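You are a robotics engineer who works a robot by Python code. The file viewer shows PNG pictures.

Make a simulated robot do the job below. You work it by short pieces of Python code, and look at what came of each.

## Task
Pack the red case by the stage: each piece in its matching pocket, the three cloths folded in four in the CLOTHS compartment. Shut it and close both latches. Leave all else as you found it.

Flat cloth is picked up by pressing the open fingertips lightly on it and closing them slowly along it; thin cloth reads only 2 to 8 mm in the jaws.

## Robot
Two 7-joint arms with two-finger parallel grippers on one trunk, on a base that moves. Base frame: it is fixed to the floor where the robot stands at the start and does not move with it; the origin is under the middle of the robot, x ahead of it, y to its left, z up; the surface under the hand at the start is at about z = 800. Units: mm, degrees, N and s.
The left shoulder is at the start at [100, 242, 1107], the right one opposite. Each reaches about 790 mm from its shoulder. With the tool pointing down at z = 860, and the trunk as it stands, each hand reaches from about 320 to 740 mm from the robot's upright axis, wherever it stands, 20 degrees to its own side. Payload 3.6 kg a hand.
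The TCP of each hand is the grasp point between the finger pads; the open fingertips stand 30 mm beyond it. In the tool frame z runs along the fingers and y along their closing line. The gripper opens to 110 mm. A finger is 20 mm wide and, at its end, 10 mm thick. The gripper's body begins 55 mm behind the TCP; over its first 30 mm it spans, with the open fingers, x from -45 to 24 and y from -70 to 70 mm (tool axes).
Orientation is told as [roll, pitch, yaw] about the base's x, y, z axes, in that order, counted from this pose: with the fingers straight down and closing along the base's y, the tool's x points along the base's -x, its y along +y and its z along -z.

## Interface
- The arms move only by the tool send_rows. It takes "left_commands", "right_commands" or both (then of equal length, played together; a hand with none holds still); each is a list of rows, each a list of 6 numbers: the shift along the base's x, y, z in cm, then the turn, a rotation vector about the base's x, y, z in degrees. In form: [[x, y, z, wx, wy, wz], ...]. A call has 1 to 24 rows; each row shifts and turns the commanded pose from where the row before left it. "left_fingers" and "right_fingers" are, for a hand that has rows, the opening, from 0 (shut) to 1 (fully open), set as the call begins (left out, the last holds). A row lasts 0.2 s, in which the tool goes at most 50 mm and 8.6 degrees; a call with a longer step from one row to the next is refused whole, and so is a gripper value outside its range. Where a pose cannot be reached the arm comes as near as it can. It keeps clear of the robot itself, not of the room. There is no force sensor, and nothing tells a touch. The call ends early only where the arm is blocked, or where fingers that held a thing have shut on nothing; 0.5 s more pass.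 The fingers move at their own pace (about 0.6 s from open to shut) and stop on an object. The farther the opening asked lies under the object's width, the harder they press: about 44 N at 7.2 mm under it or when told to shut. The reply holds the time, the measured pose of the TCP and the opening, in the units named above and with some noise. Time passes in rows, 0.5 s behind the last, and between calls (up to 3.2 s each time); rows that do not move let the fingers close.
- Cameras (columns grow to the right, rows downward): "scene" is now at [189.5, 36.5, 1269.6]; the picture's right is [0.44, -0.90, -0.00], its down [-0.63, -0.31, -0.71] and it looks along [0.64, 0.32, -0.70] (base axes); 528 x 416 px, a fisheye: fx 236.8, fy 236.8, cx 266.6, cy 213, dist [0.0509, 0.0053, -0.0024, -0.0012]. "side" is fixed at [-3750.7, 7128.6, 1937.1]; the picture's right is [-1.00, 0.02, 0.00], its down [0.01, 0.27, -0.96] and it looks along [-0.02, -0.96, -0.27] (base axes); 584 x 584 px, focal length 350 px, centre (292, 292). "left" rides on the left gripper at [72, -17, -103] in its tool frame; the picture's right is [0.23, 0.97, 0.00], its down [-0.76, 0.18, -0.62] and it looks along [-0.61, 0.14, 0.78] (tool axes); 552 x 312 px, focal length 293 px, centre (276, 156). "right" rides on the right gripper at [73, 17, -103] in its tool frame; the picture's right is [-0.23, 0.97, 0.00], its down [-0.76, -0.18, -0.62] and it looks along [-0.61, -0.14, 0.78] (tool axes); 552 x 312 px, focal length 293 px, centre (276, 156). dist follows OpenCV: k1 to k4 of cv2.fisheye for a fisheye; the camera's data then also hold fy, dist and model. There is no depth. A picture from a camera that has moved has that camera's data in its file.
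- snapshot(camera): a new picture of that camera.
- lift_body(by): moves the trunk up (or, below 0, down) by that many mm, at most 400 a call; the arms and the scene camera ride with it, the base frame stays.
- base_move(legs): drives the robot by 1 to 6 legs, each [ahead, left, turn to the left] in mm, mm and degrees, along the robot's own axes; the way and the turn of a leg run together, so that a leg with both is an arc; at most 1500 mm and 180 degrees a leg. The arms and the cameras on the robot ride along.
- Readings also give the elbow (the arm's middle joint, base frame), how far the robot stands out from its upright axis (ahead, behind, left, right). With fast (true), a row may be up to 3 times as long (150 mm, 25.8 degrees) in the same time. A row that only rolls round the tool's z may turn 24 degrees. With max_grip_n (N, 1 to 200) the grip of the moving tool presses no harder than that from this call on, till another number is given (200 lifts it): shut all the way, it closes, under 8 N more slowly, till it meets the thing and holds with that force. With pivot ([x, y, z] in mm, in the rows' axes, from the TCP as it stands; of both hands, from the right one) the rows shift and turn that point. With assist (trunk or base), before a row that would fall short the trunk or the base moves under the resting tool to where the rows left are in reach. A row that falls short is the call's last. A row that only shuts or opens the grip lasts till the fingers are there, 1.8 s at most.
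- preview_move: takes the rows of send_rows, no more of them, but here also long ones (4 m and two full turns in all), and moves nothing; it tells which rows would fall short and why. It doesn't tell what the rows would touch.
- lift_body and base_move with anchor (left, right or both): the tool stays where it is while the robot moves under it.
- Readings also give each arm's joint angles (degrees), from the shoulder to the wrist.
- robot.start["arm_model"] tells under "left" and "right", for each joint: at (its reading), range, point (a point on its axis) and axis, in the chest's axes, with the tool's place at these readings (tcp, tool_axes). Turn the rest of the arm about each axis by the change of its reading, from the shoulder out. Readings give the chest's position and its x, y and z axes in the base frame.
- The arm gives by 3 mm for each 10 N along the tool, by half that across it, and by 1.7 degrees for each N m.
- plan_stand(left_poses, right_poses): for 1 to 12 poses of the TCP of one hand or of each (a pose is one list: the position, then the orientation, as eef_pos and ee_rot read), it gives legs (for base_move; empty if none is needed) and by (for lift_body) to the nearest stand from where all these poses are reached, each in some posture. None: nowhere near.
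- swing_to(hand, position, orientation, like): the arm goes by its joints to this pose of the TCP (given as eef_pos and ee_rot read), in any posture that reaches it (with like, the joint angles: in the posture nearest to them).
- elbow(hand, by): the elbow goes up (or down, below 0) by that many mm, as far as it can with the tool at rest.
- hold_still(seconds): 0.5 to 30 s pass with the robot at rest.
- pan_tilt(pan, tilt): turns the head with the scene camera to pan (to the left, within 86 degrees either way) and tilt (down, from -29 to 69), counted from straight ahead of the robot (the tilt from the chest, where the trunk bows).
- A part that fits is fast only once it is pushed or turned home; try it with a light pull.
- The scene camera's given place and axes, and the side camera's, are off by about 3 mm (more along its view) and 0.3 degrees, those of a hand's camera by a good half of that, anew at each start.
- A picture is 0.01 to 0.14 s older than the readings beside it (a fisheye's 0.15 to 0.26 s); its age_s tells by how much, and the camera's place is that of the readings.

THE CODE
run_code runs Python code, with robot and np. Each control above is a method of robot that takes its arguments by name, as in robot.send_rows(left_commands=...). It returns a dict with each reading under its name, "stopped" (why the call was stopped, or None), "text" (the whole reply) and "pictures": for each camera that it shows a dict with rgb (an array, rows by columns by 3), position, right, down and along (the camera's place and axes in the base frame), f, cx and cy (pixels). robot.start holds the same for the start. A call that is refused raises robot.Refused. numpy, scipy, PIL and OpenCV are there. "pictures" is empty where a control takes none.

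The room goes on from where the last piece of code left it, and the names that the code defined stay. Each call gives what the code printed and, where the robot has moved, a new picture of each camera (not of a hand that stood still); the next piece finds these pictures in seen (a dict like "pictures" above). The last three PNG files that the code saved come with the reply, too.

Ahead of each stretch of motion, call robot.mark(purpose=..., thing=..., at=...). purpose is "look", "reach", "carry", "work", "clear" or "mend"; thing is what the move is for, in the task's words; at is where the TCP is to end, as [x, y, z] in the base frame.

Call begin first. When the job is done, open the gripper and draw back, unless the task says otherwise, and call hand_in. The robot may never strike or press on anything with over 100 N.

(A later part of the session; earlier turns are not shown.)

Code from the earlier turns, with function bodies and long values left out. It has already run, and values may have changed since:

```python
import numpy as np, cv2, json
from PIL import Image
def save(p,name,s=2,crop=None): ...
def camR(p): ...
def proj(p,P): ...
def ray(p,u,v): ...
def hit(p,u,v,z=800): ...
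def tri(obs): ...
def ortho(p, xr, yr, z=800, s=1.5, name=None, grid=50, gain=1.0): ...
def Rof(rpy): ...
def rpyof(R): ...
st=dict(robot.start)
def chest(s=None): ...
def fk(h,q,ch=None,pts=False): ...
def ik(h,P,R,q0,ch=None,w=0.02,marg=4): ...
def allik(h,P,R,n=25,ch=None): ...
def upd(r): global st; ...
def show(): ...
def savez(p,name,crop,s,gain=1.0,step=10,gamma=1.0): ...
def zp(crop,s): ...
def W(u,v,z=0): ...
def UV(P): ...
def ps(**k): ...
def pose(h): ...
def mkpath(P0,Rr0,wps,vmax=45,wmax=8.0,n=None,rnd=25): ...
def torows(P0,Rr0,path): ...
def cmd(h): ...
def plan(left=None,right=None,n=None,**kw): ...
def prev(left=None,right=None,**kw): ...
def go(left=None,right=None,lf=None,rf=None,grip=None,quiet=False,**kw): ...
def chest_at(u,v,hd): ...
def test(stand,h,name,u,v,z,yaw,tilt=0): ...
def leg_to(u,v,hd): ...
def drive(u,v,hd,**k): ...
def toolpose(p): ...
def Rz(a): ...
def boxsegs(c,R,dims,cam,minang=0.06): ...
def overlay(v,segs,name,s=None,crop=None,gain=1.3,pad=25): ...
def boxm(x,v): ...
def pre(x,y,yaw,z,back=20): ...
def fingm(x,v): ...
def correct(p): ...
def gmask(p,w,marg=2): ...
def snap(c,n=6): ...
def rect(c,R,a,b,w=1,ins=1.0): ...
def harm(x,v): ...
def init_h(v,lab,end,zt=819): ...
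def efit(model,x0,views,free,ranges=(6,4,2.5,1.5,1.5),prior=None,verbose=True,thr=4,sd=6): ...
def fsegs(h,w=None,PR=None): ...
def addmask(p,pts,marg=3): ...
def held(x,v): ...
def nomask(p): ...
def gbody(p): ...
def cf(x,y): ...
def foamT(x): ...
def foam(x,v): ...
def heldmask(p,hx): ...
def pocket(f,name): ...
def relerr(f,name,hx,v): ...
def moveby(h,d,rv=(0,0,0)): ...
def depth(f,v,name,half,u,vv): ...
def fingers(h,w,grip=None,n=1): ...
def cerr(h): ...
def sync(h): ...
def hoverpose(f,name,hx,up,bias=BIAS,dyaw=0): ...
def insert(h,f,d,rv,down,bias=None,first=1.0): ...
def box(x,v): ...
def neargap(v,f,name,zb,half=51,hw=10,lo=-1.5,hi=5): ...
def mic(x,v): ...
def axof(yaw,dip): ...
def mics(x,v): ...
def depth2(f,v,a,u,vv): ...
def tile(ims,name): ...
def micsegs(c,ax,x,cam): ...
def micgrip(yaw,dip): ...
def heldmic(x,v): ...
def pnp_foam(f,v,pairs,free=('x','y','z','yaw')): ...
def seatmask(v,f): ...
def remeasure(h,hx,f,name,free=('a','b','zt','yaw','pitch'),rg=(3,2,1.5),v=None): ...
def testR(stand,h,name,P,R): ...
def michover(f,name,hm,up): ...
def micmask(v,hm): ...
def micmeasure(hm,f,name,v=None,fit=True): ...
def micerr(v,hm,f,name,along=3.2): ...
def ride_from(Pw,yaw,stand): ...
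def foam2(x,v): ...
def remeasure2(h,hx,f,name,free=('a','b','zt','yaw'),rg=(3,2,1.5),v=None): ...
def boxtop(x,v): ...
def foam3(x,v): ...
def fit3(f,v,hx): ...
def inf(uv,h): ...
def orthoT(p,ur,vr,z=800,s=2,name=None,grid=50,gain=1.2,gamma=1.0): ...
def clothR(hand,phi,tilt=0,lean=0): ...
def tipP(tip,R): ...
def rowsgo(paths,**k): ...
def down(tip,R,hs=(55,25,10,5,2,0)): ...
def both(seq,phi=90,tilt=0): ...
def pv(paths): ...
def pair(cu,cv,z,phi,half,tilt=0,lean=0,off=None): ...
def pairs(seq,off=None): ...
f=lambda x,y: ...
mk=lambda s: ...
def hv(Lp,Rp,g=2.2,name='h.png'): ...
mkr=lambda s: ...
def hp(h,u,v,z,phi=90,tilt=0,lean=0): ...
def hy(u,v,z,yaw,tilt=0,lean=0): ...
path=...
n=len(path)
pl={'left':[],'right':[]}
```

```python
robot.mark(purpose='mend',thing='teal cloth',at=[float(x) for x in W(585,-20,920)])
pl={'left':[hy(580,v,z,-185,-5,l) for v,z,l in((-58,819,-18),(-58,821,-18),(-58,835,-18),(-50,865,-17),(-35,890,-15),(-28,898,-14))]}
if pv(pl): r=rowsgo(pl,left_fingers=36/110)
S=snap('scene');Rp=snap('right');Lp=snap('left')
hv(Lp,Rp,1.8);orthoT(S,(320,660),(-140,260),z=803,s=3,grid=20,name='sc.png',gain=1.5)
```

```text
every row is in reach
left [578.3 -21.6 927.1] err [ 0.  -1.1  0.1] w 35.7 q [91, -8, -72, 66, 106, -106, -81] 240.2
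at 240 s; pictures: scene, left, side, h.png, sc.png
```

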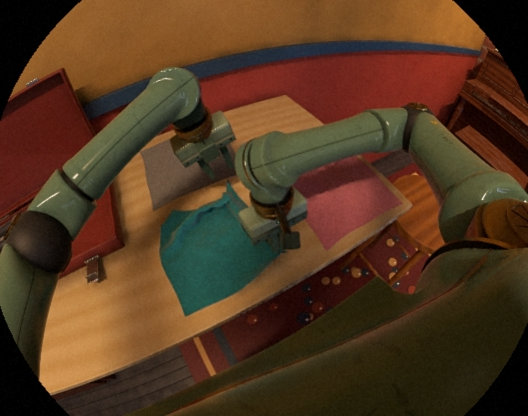

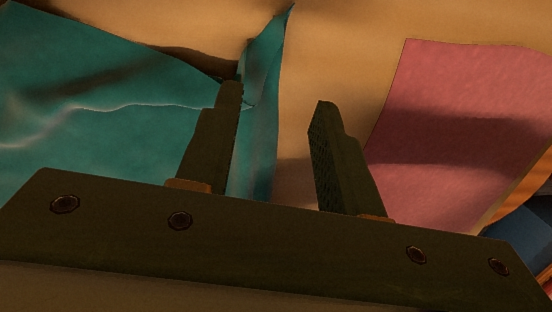

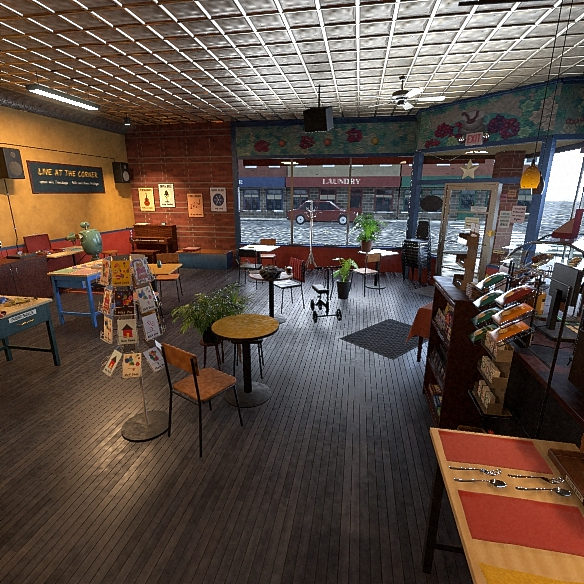

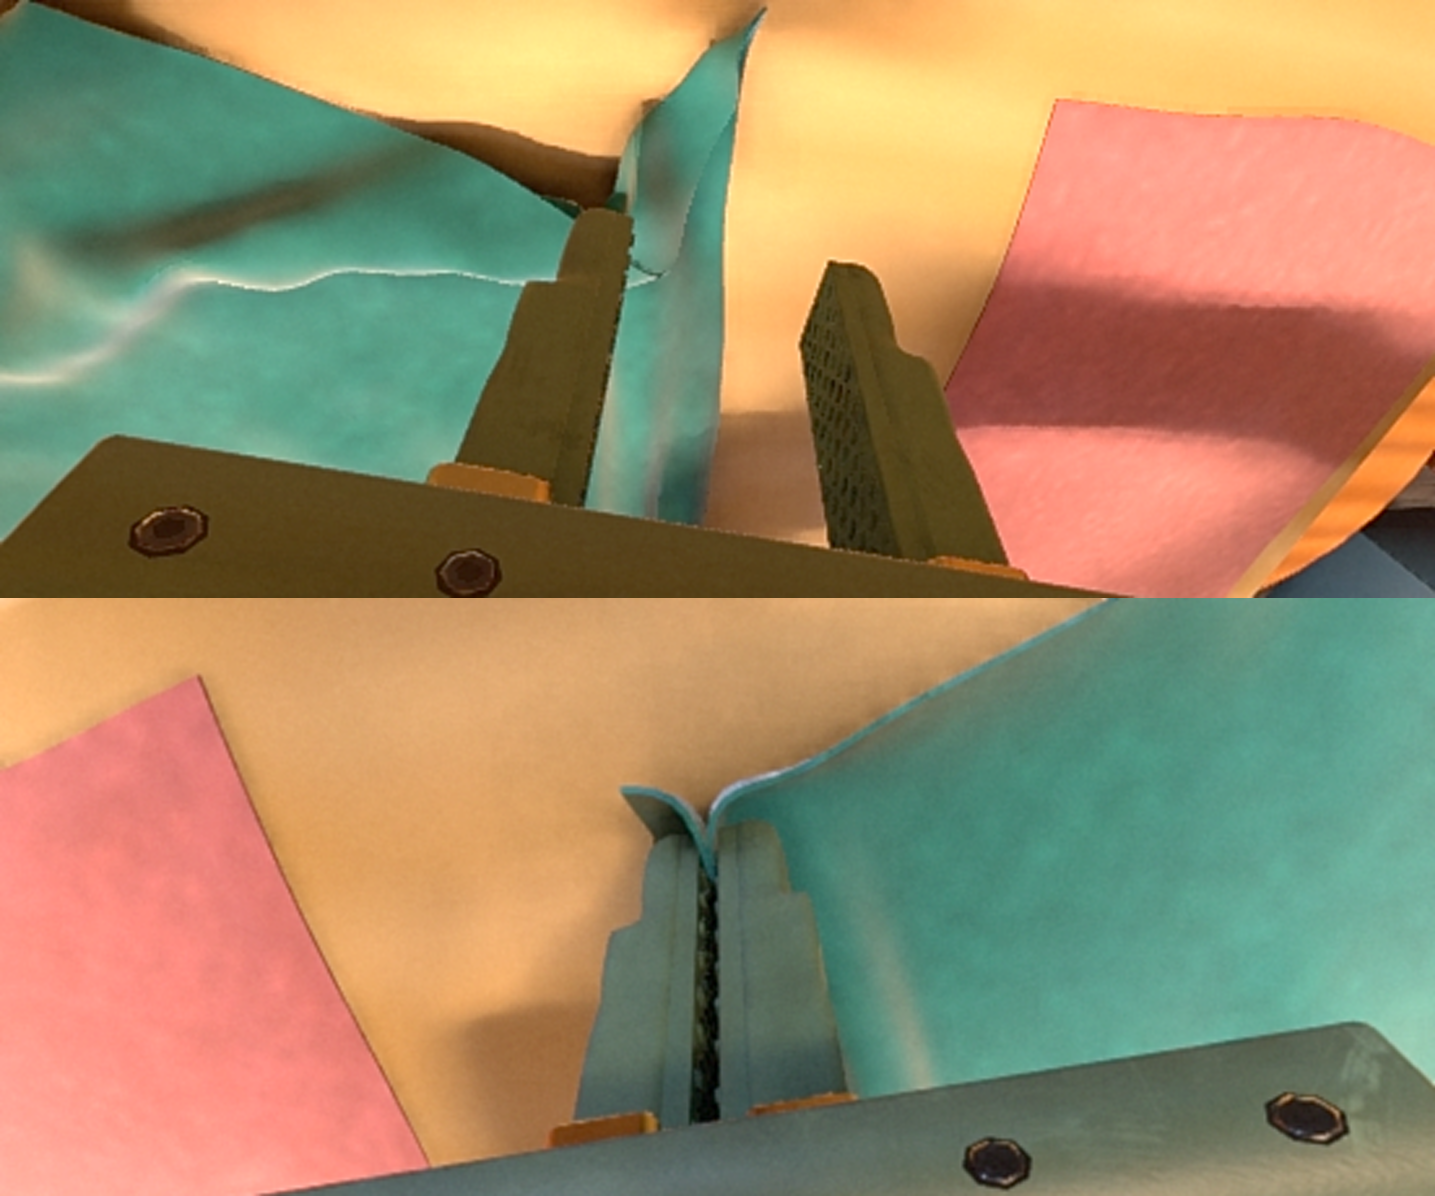

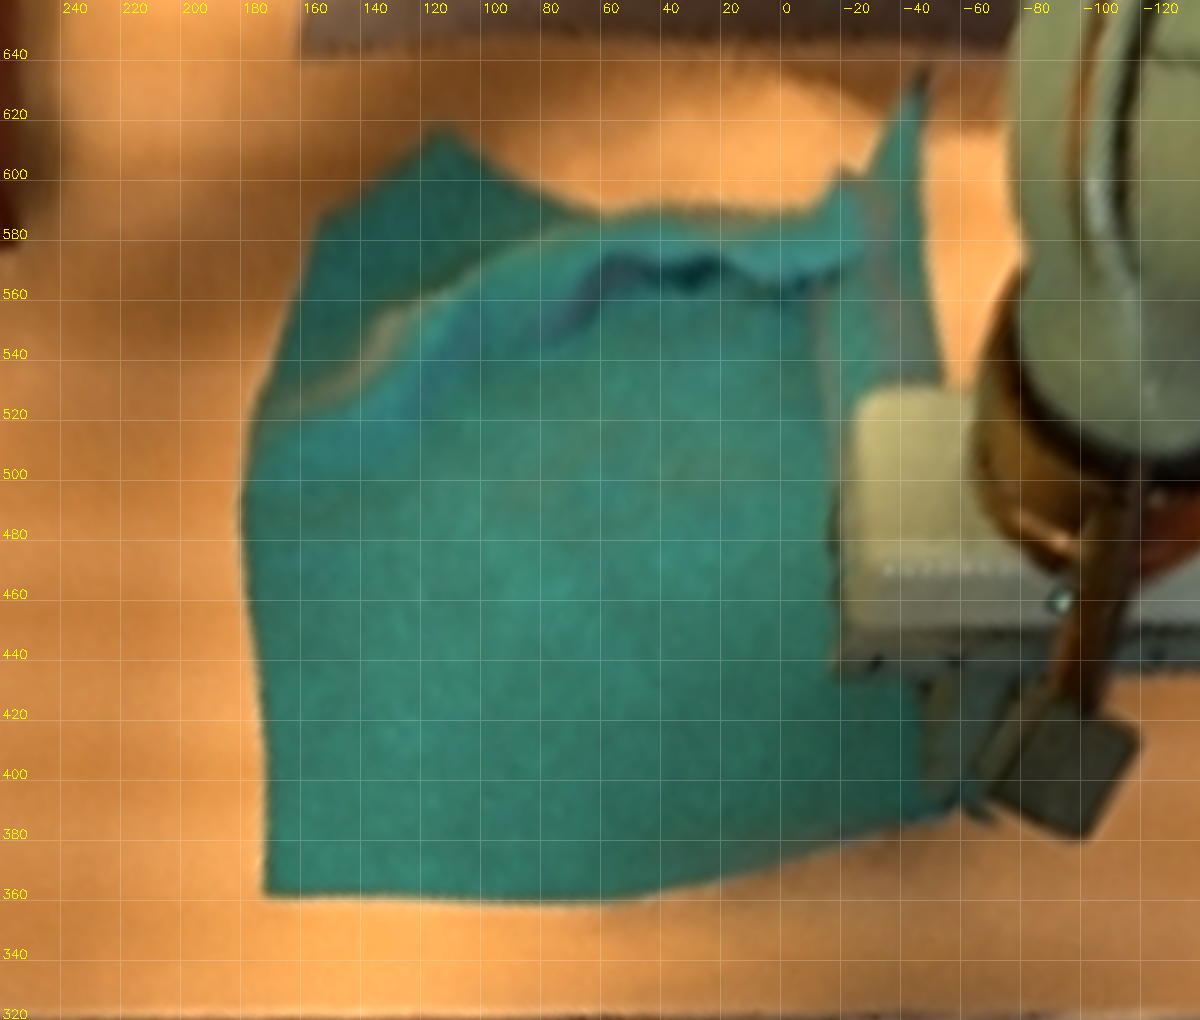

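```python
r=fingers('left',100)
Lp=snap('left',10);S=snap('scene',10)
savez(Lp,'h.png',(130,0,330,150),8,2.0,step=10,gamma=.8)
savez(S,'sc.png',(150,170,270,270),12,1.8,step=10,gamma=.85)
print(UV(Lp['position']))
```

```text
left w 100.0 [562.5, -136.0, 927.2] t 240.9
[ 646.06000382   14.92724488 1029.32136451]
at 241 s; pictures: scene, left, side, h.png, sc.png
```

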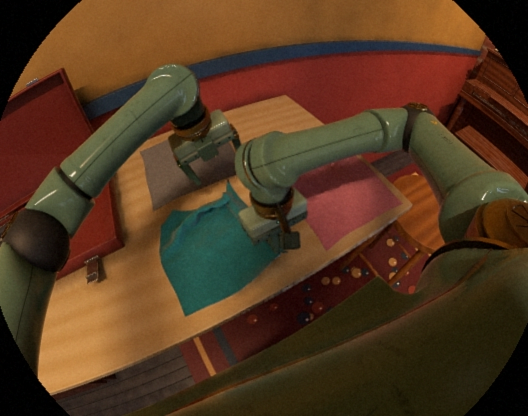

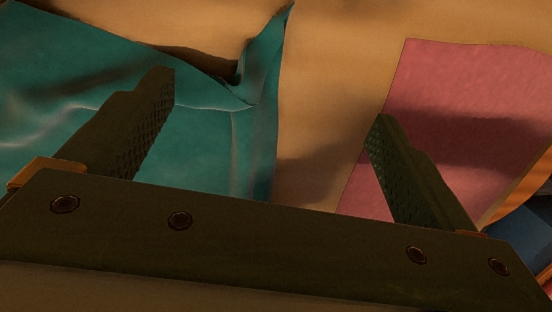

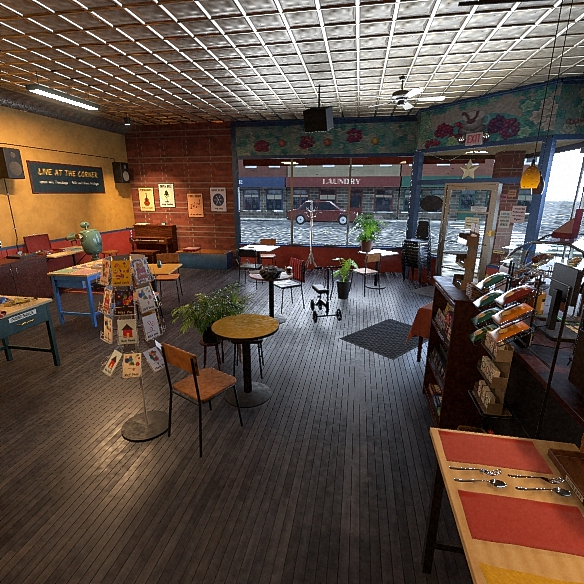

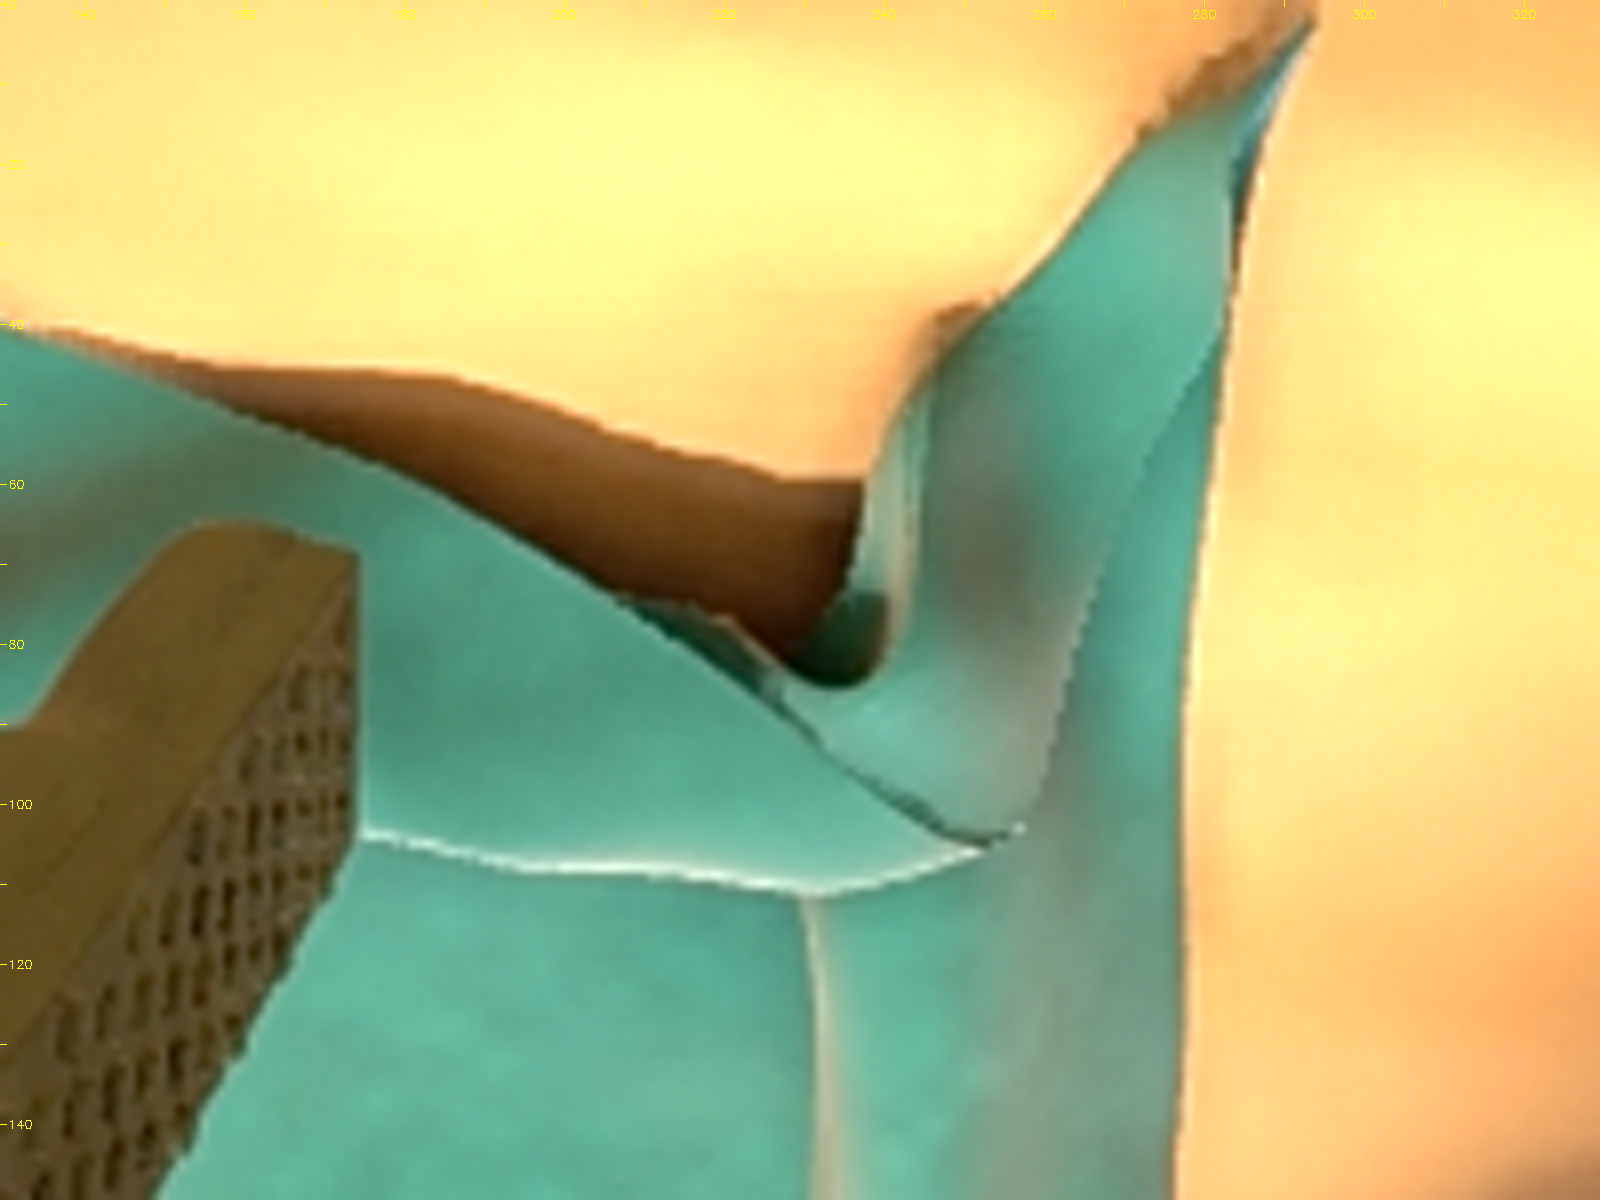

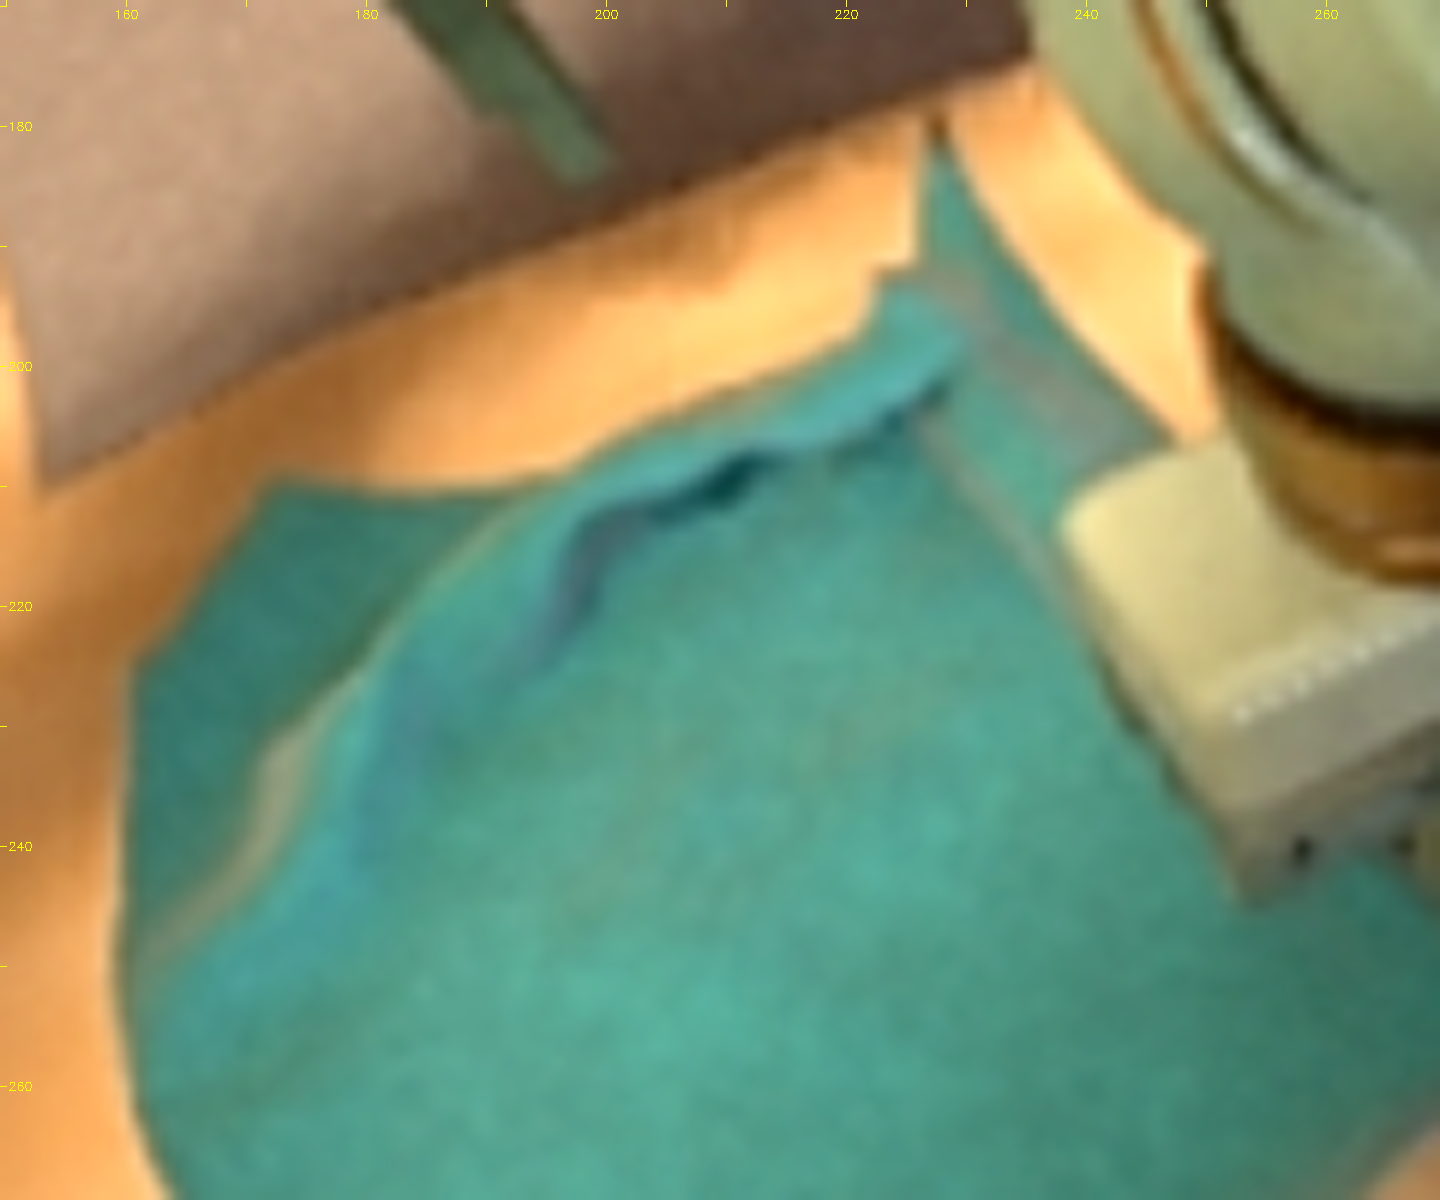

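```python
robot.mark(purpose='mend',thing='teal cloth, near corners',at=[float(x) for x in W(400,40,900)])
r=rowsgo({'right':[hy(389,v,z,0,-8,2) for v,z in((-58,814),(-59,815),(-64,828),(-66,850))]},right_fingers=40/110)
wl=[hy(490,70,905,-135,0,-8),hy(394,148,868,-90)]
wr=[hy(405,-66,868,45,-3),hy(412,-66,864,90)]
if 'short' not in prev(left=wl,right=wr): r=go(left=wl,right=wr,lf=40)
S=snap('scene');Rp=snap('right');Lp=snap('left')
a=orthoT(Lp,(330,480),(60,220),z=804,s=5,grid=20,gain=1.8)
b=orthoT(Rp,(330,480),(-130,30),z=800.5,s=5,grid=20,gain=1.8)
Image.fromarray(np.hstack([a,b])).save('a.png');orthoT(S,(320,660),(-140,260),z=803,s=3,grid=20,name='sc.png',gain=1.5)
```

```text
right [392.8 -66.3 879.8] err [-0.6 -1.2  0.1] w 40.0 q [92, 48, -88, 134, 126, -114, 123] 243.0
14 every row is in reach
left [415.3, 66.0, 898.5] [-0.1, -0.3, -101.2] err [-0.2 -1.2  0.5] w 39.8 q [109, 20, -100, 126, 119, -96, 45] t 246.3
right [390.2, -146.8, 894.2] [0.0, 0.1, 78.5] err [-0.6 -0.7  0.2] w 40.0 q [78, 48, -70, 136, 126, -129, 41] t 246.3
at 246 s; pictures: scene, right, left, side, a.png, sc.png
```

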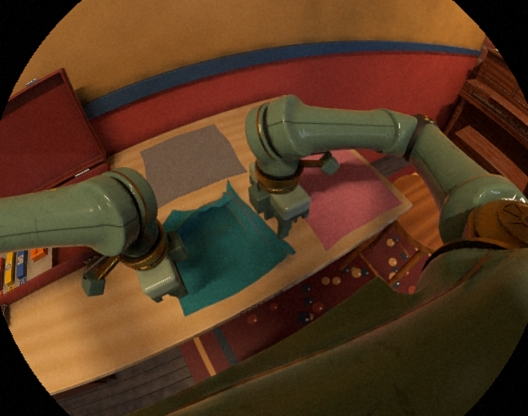

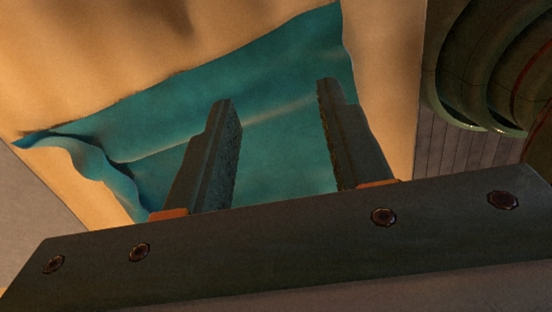

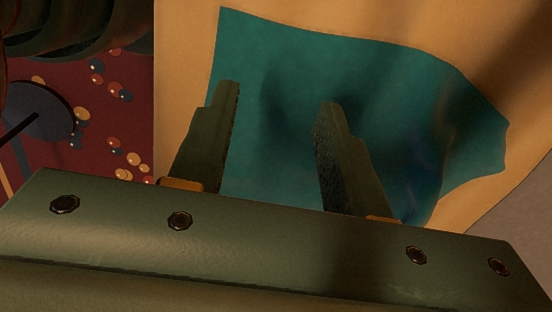

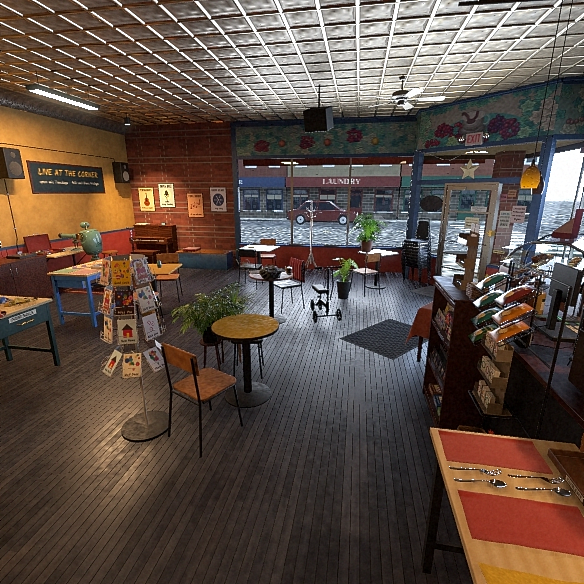

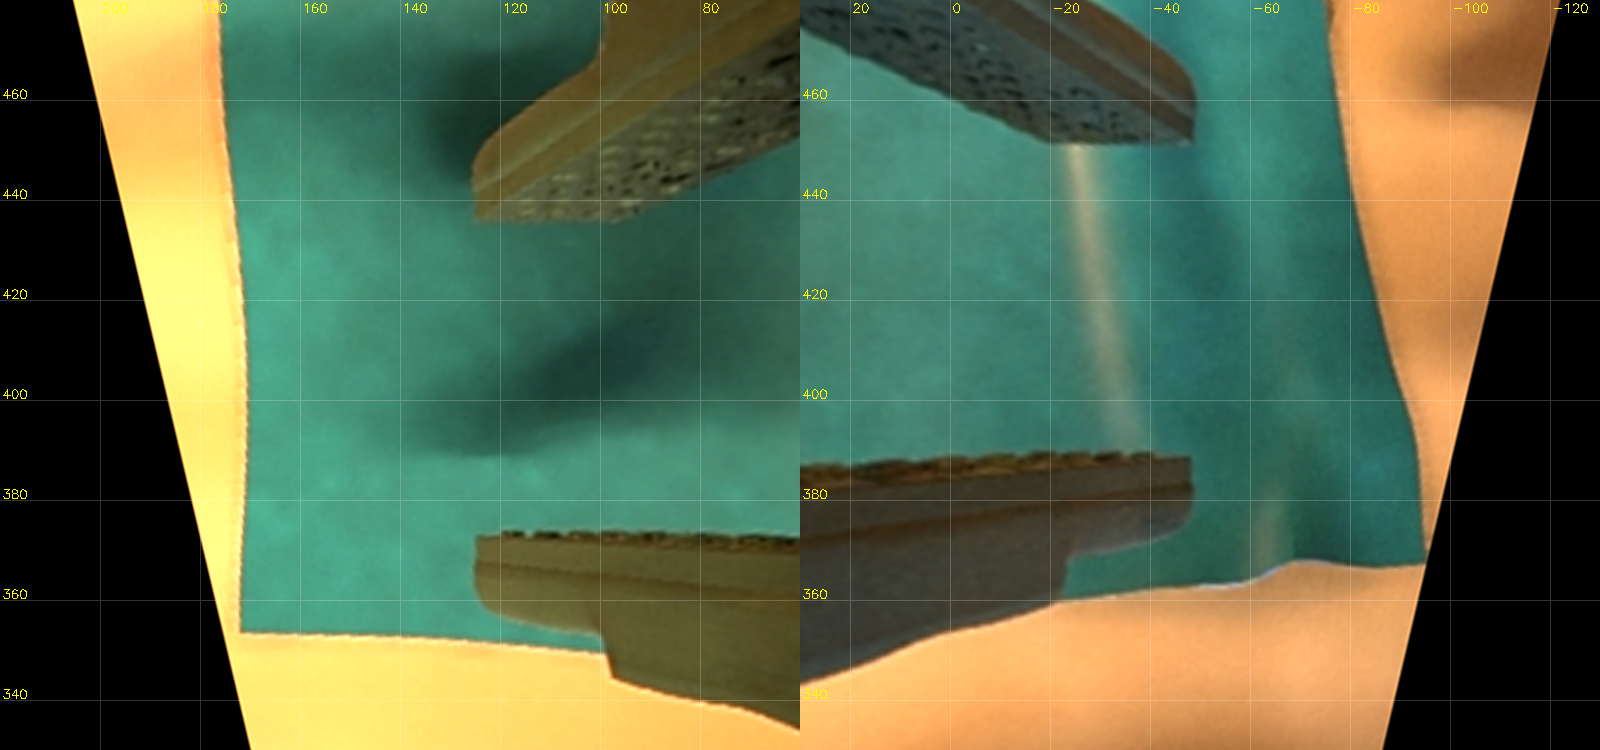

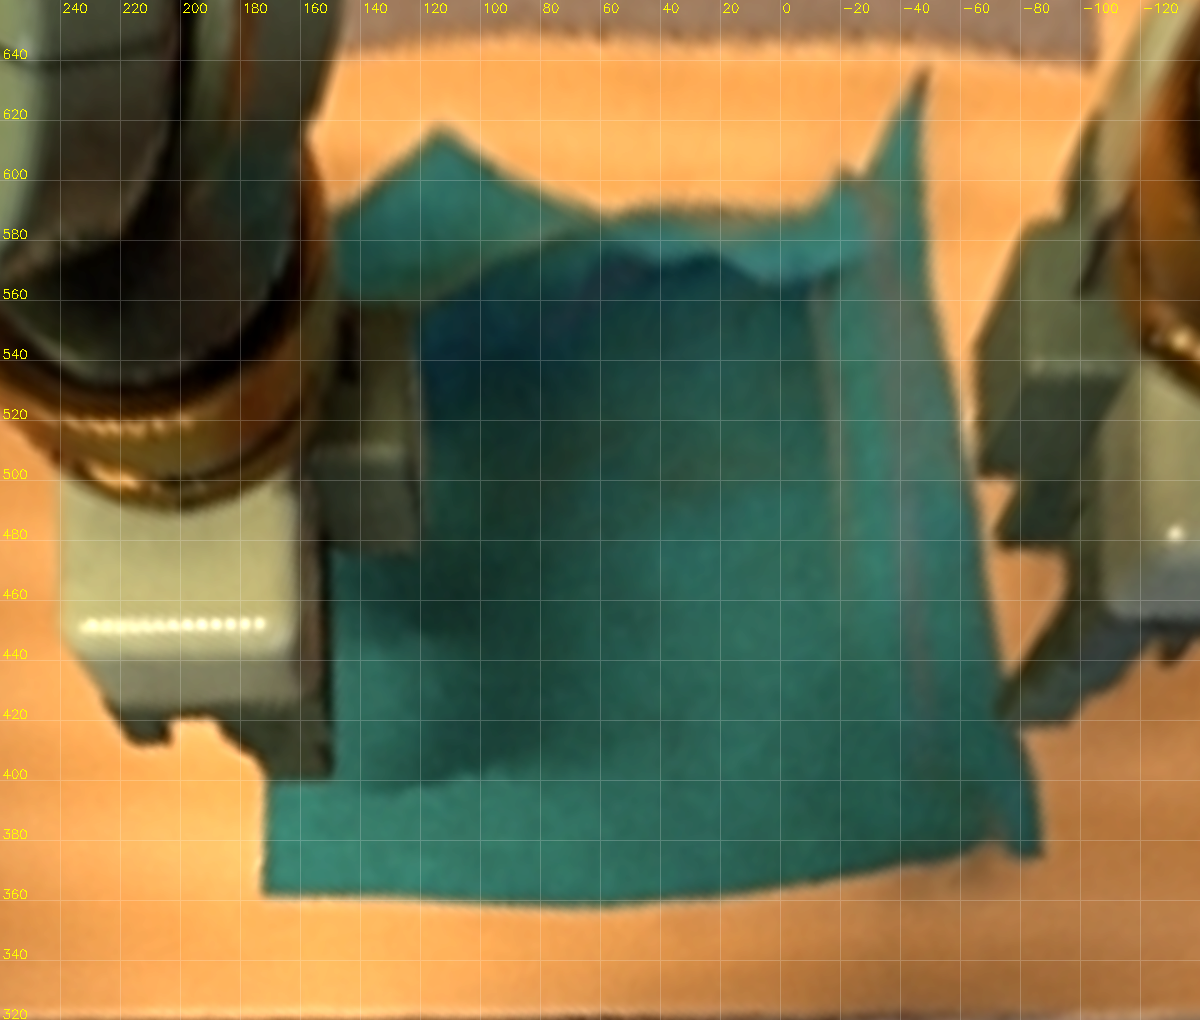

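```python
TZ={'left':804.6,'right':800.8}
def pinch_down(T,hs=(40,18,7,2,-0.5,-1.2),**k):
    """T: hand -> (u,v,yaw,tilt,lean)"""
    pl={h:[hy(t[0],t[1],TZ[h]+z,*t[2:]) for z in hs] for h,t in T.items()}
    if not pv(pl): return False
    rowsgo(pl,**k);return True
def pinch_close(T,z0=-1.2,n=7,give=2.0,e0={'left':0.2,'right':0.5}):
    Z={h:TZ[h]+z0-np.clip(give+e0[h]-cerr(h)[2],-2,2) for h in T};print(Z)
    rowsgo({h:[hy(t[0],t[1],Z[h],*t[2:])]*n for h,t in T.items()},**{h+'_fingers':0 for h in T},max_grip_n=7.5)
    return Z
T={'left':(385.5,155,-90,0,0),'right':(399,-71,92,0,0)}
if pinch_down(T):
    Rp=snap('right');Lp=snap('left');hv(Lp,Rp,1.8)
```

```text
every row is in reach
left [385.6 153.9 834.5] err [-0.1 -1.   1.1] w 39.8 q [99, 20, -104, 126, 106, -95, 46] 247.8
right [398.9 -71.3 831.4] err [-0.2 -0.2  1.8] w 40.0 q [64, 48, -68, 136, 111, -127, 34] 247.8
at 248 s; pictures: scene, right, left, side, h.png
```

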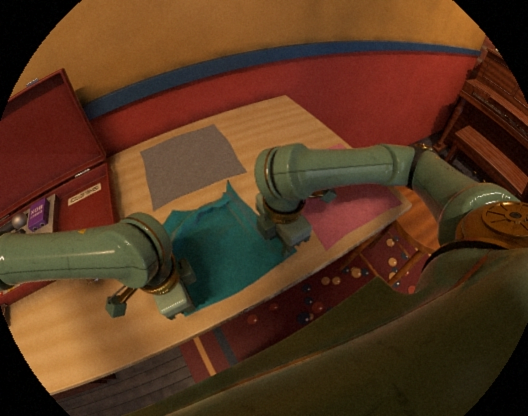

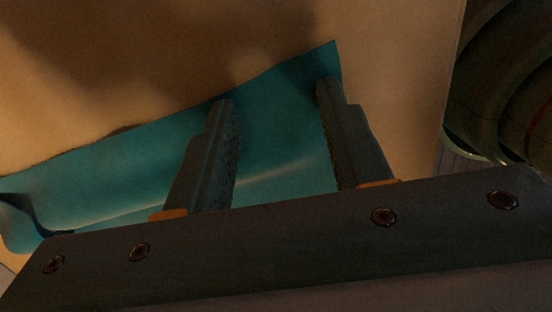

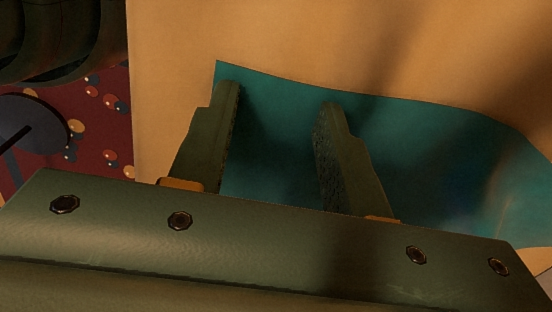

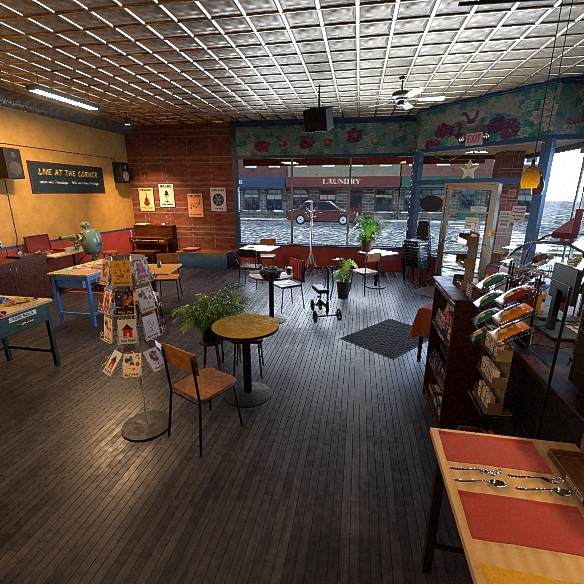

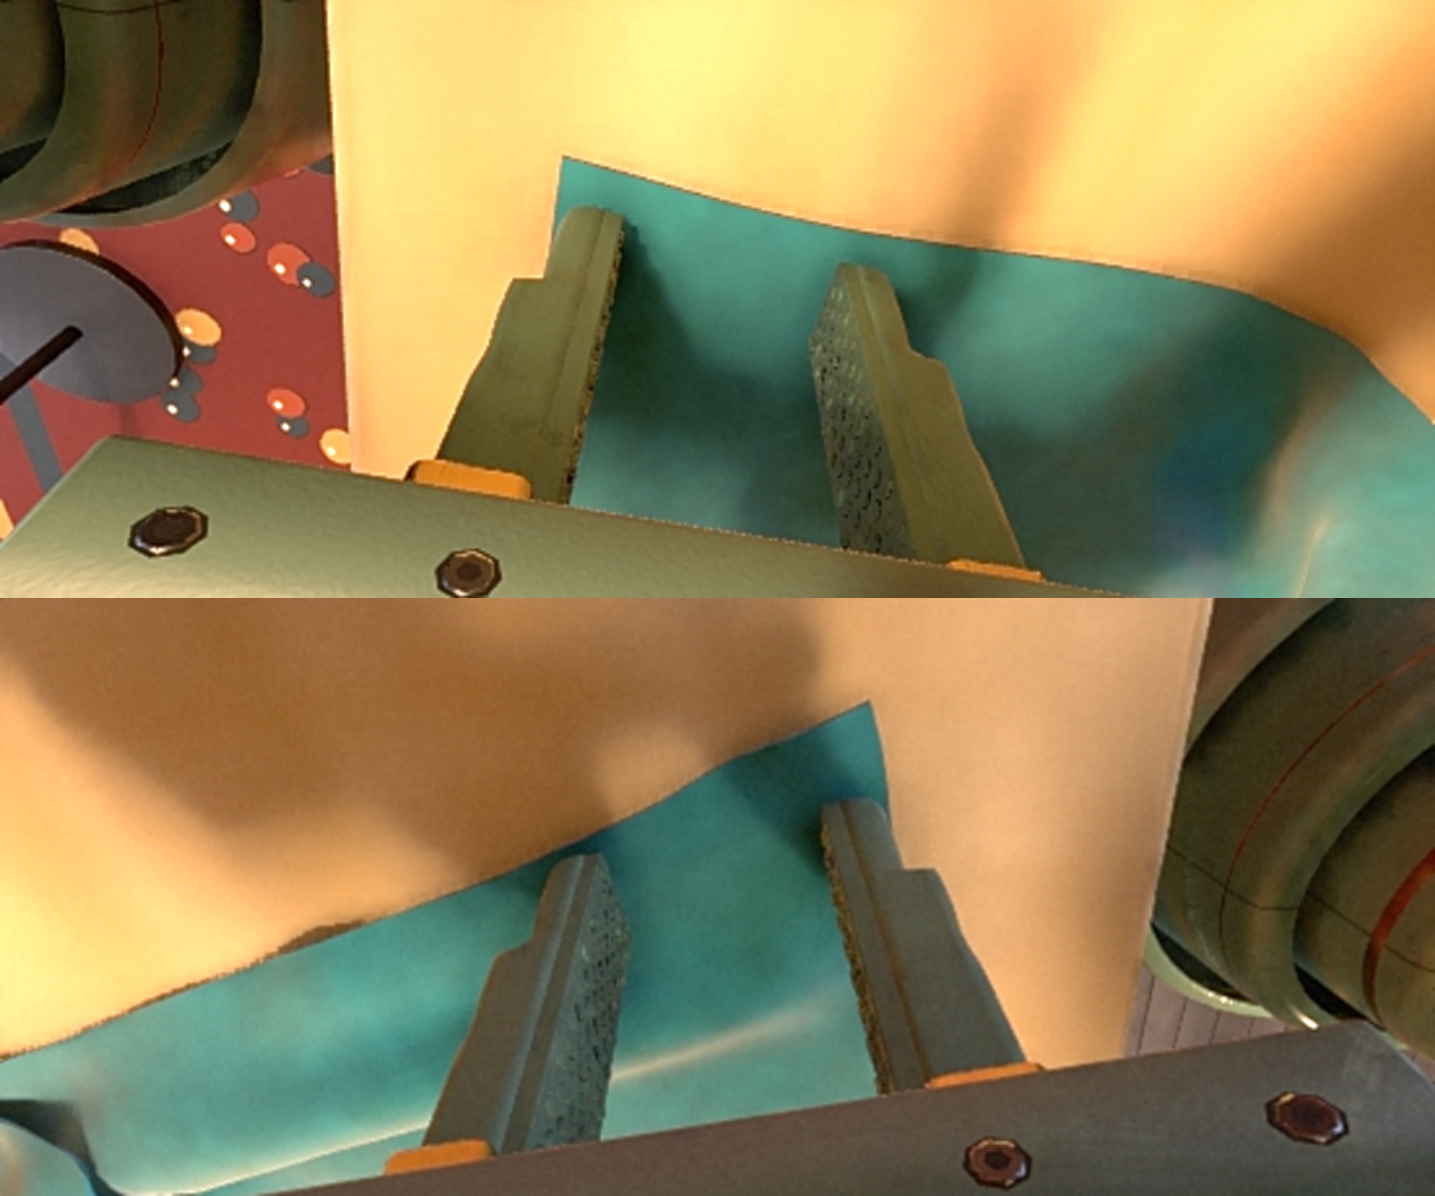

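```python
Z=pinch_close(T,n=6)
r=rowsgo({h:[hy(t[0],t[1],TZ[h]+0.5,*t[2:])]*2 for h,t in T.items()},left_fingers=0,right_fingers=0,max_grip_n=25)
if 1.5<st['left_grip_width']<11 and 1.5<st['right_grip_width']<11:
    w=pairs([(405,44,40,92.5,113.5,0,-2),(450,55,150,90,114,0,-8),(490,70,255,90,114,0,-14)])
    if 'short' not in prev(**w,vmax=38): r=go(**w,vmax=38)
S=snap('scene');Rp=snap('right');Lp=snap('left')
hv(Lp,Rp,1.8);savez(S,'sc.png',(20,40,340,360),3.6,1.5,step=10,gamma=.85)
```

```text
{'left': np.float64(802.3), 'right': np.float64(798.9)}
left [385.8 153.3 834.3] err [-0.  -1.7  2. ] w 18.5 q [99, 20, -104, 125, 106, -95, 46] 249.4
right [399.  -71.2 831.3] err [-0.1 -0.2  2.4] w 24.0 q [63, 48, -68, 136, 110, -127, 33] 249.4
left [386.1 153.3 835.2] err [ 0.3 -1.7  0.1] w 2.4 q [99, 20, -104, 125, 107, -95, 46] 250.3
right [399.  -71.9 831.6] err [-0.2 -0.8  0.3] w 3.2 q [63, 49, -68, 136, 111, -126, 33] 250.3
9 every row is in reach
left [509.7, 83.1, 1089.1] [13.9, 0.0, -101.5] err [ 0.1 -1.9  0.4] w 2.4 q [131, 27, -90, 114, 141, -111, 33] t 252.8
right [464.9, -138.7, 1084.7] [-13.9, 0.1, 78.6] err [ 0.4 -0.2 -0.2] w 2.4 q [114, 40, -70, 121, 149, -136, 43] t 252.8
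at 253 s; pictures: scene, right, left, side, h.png, sc.png
```

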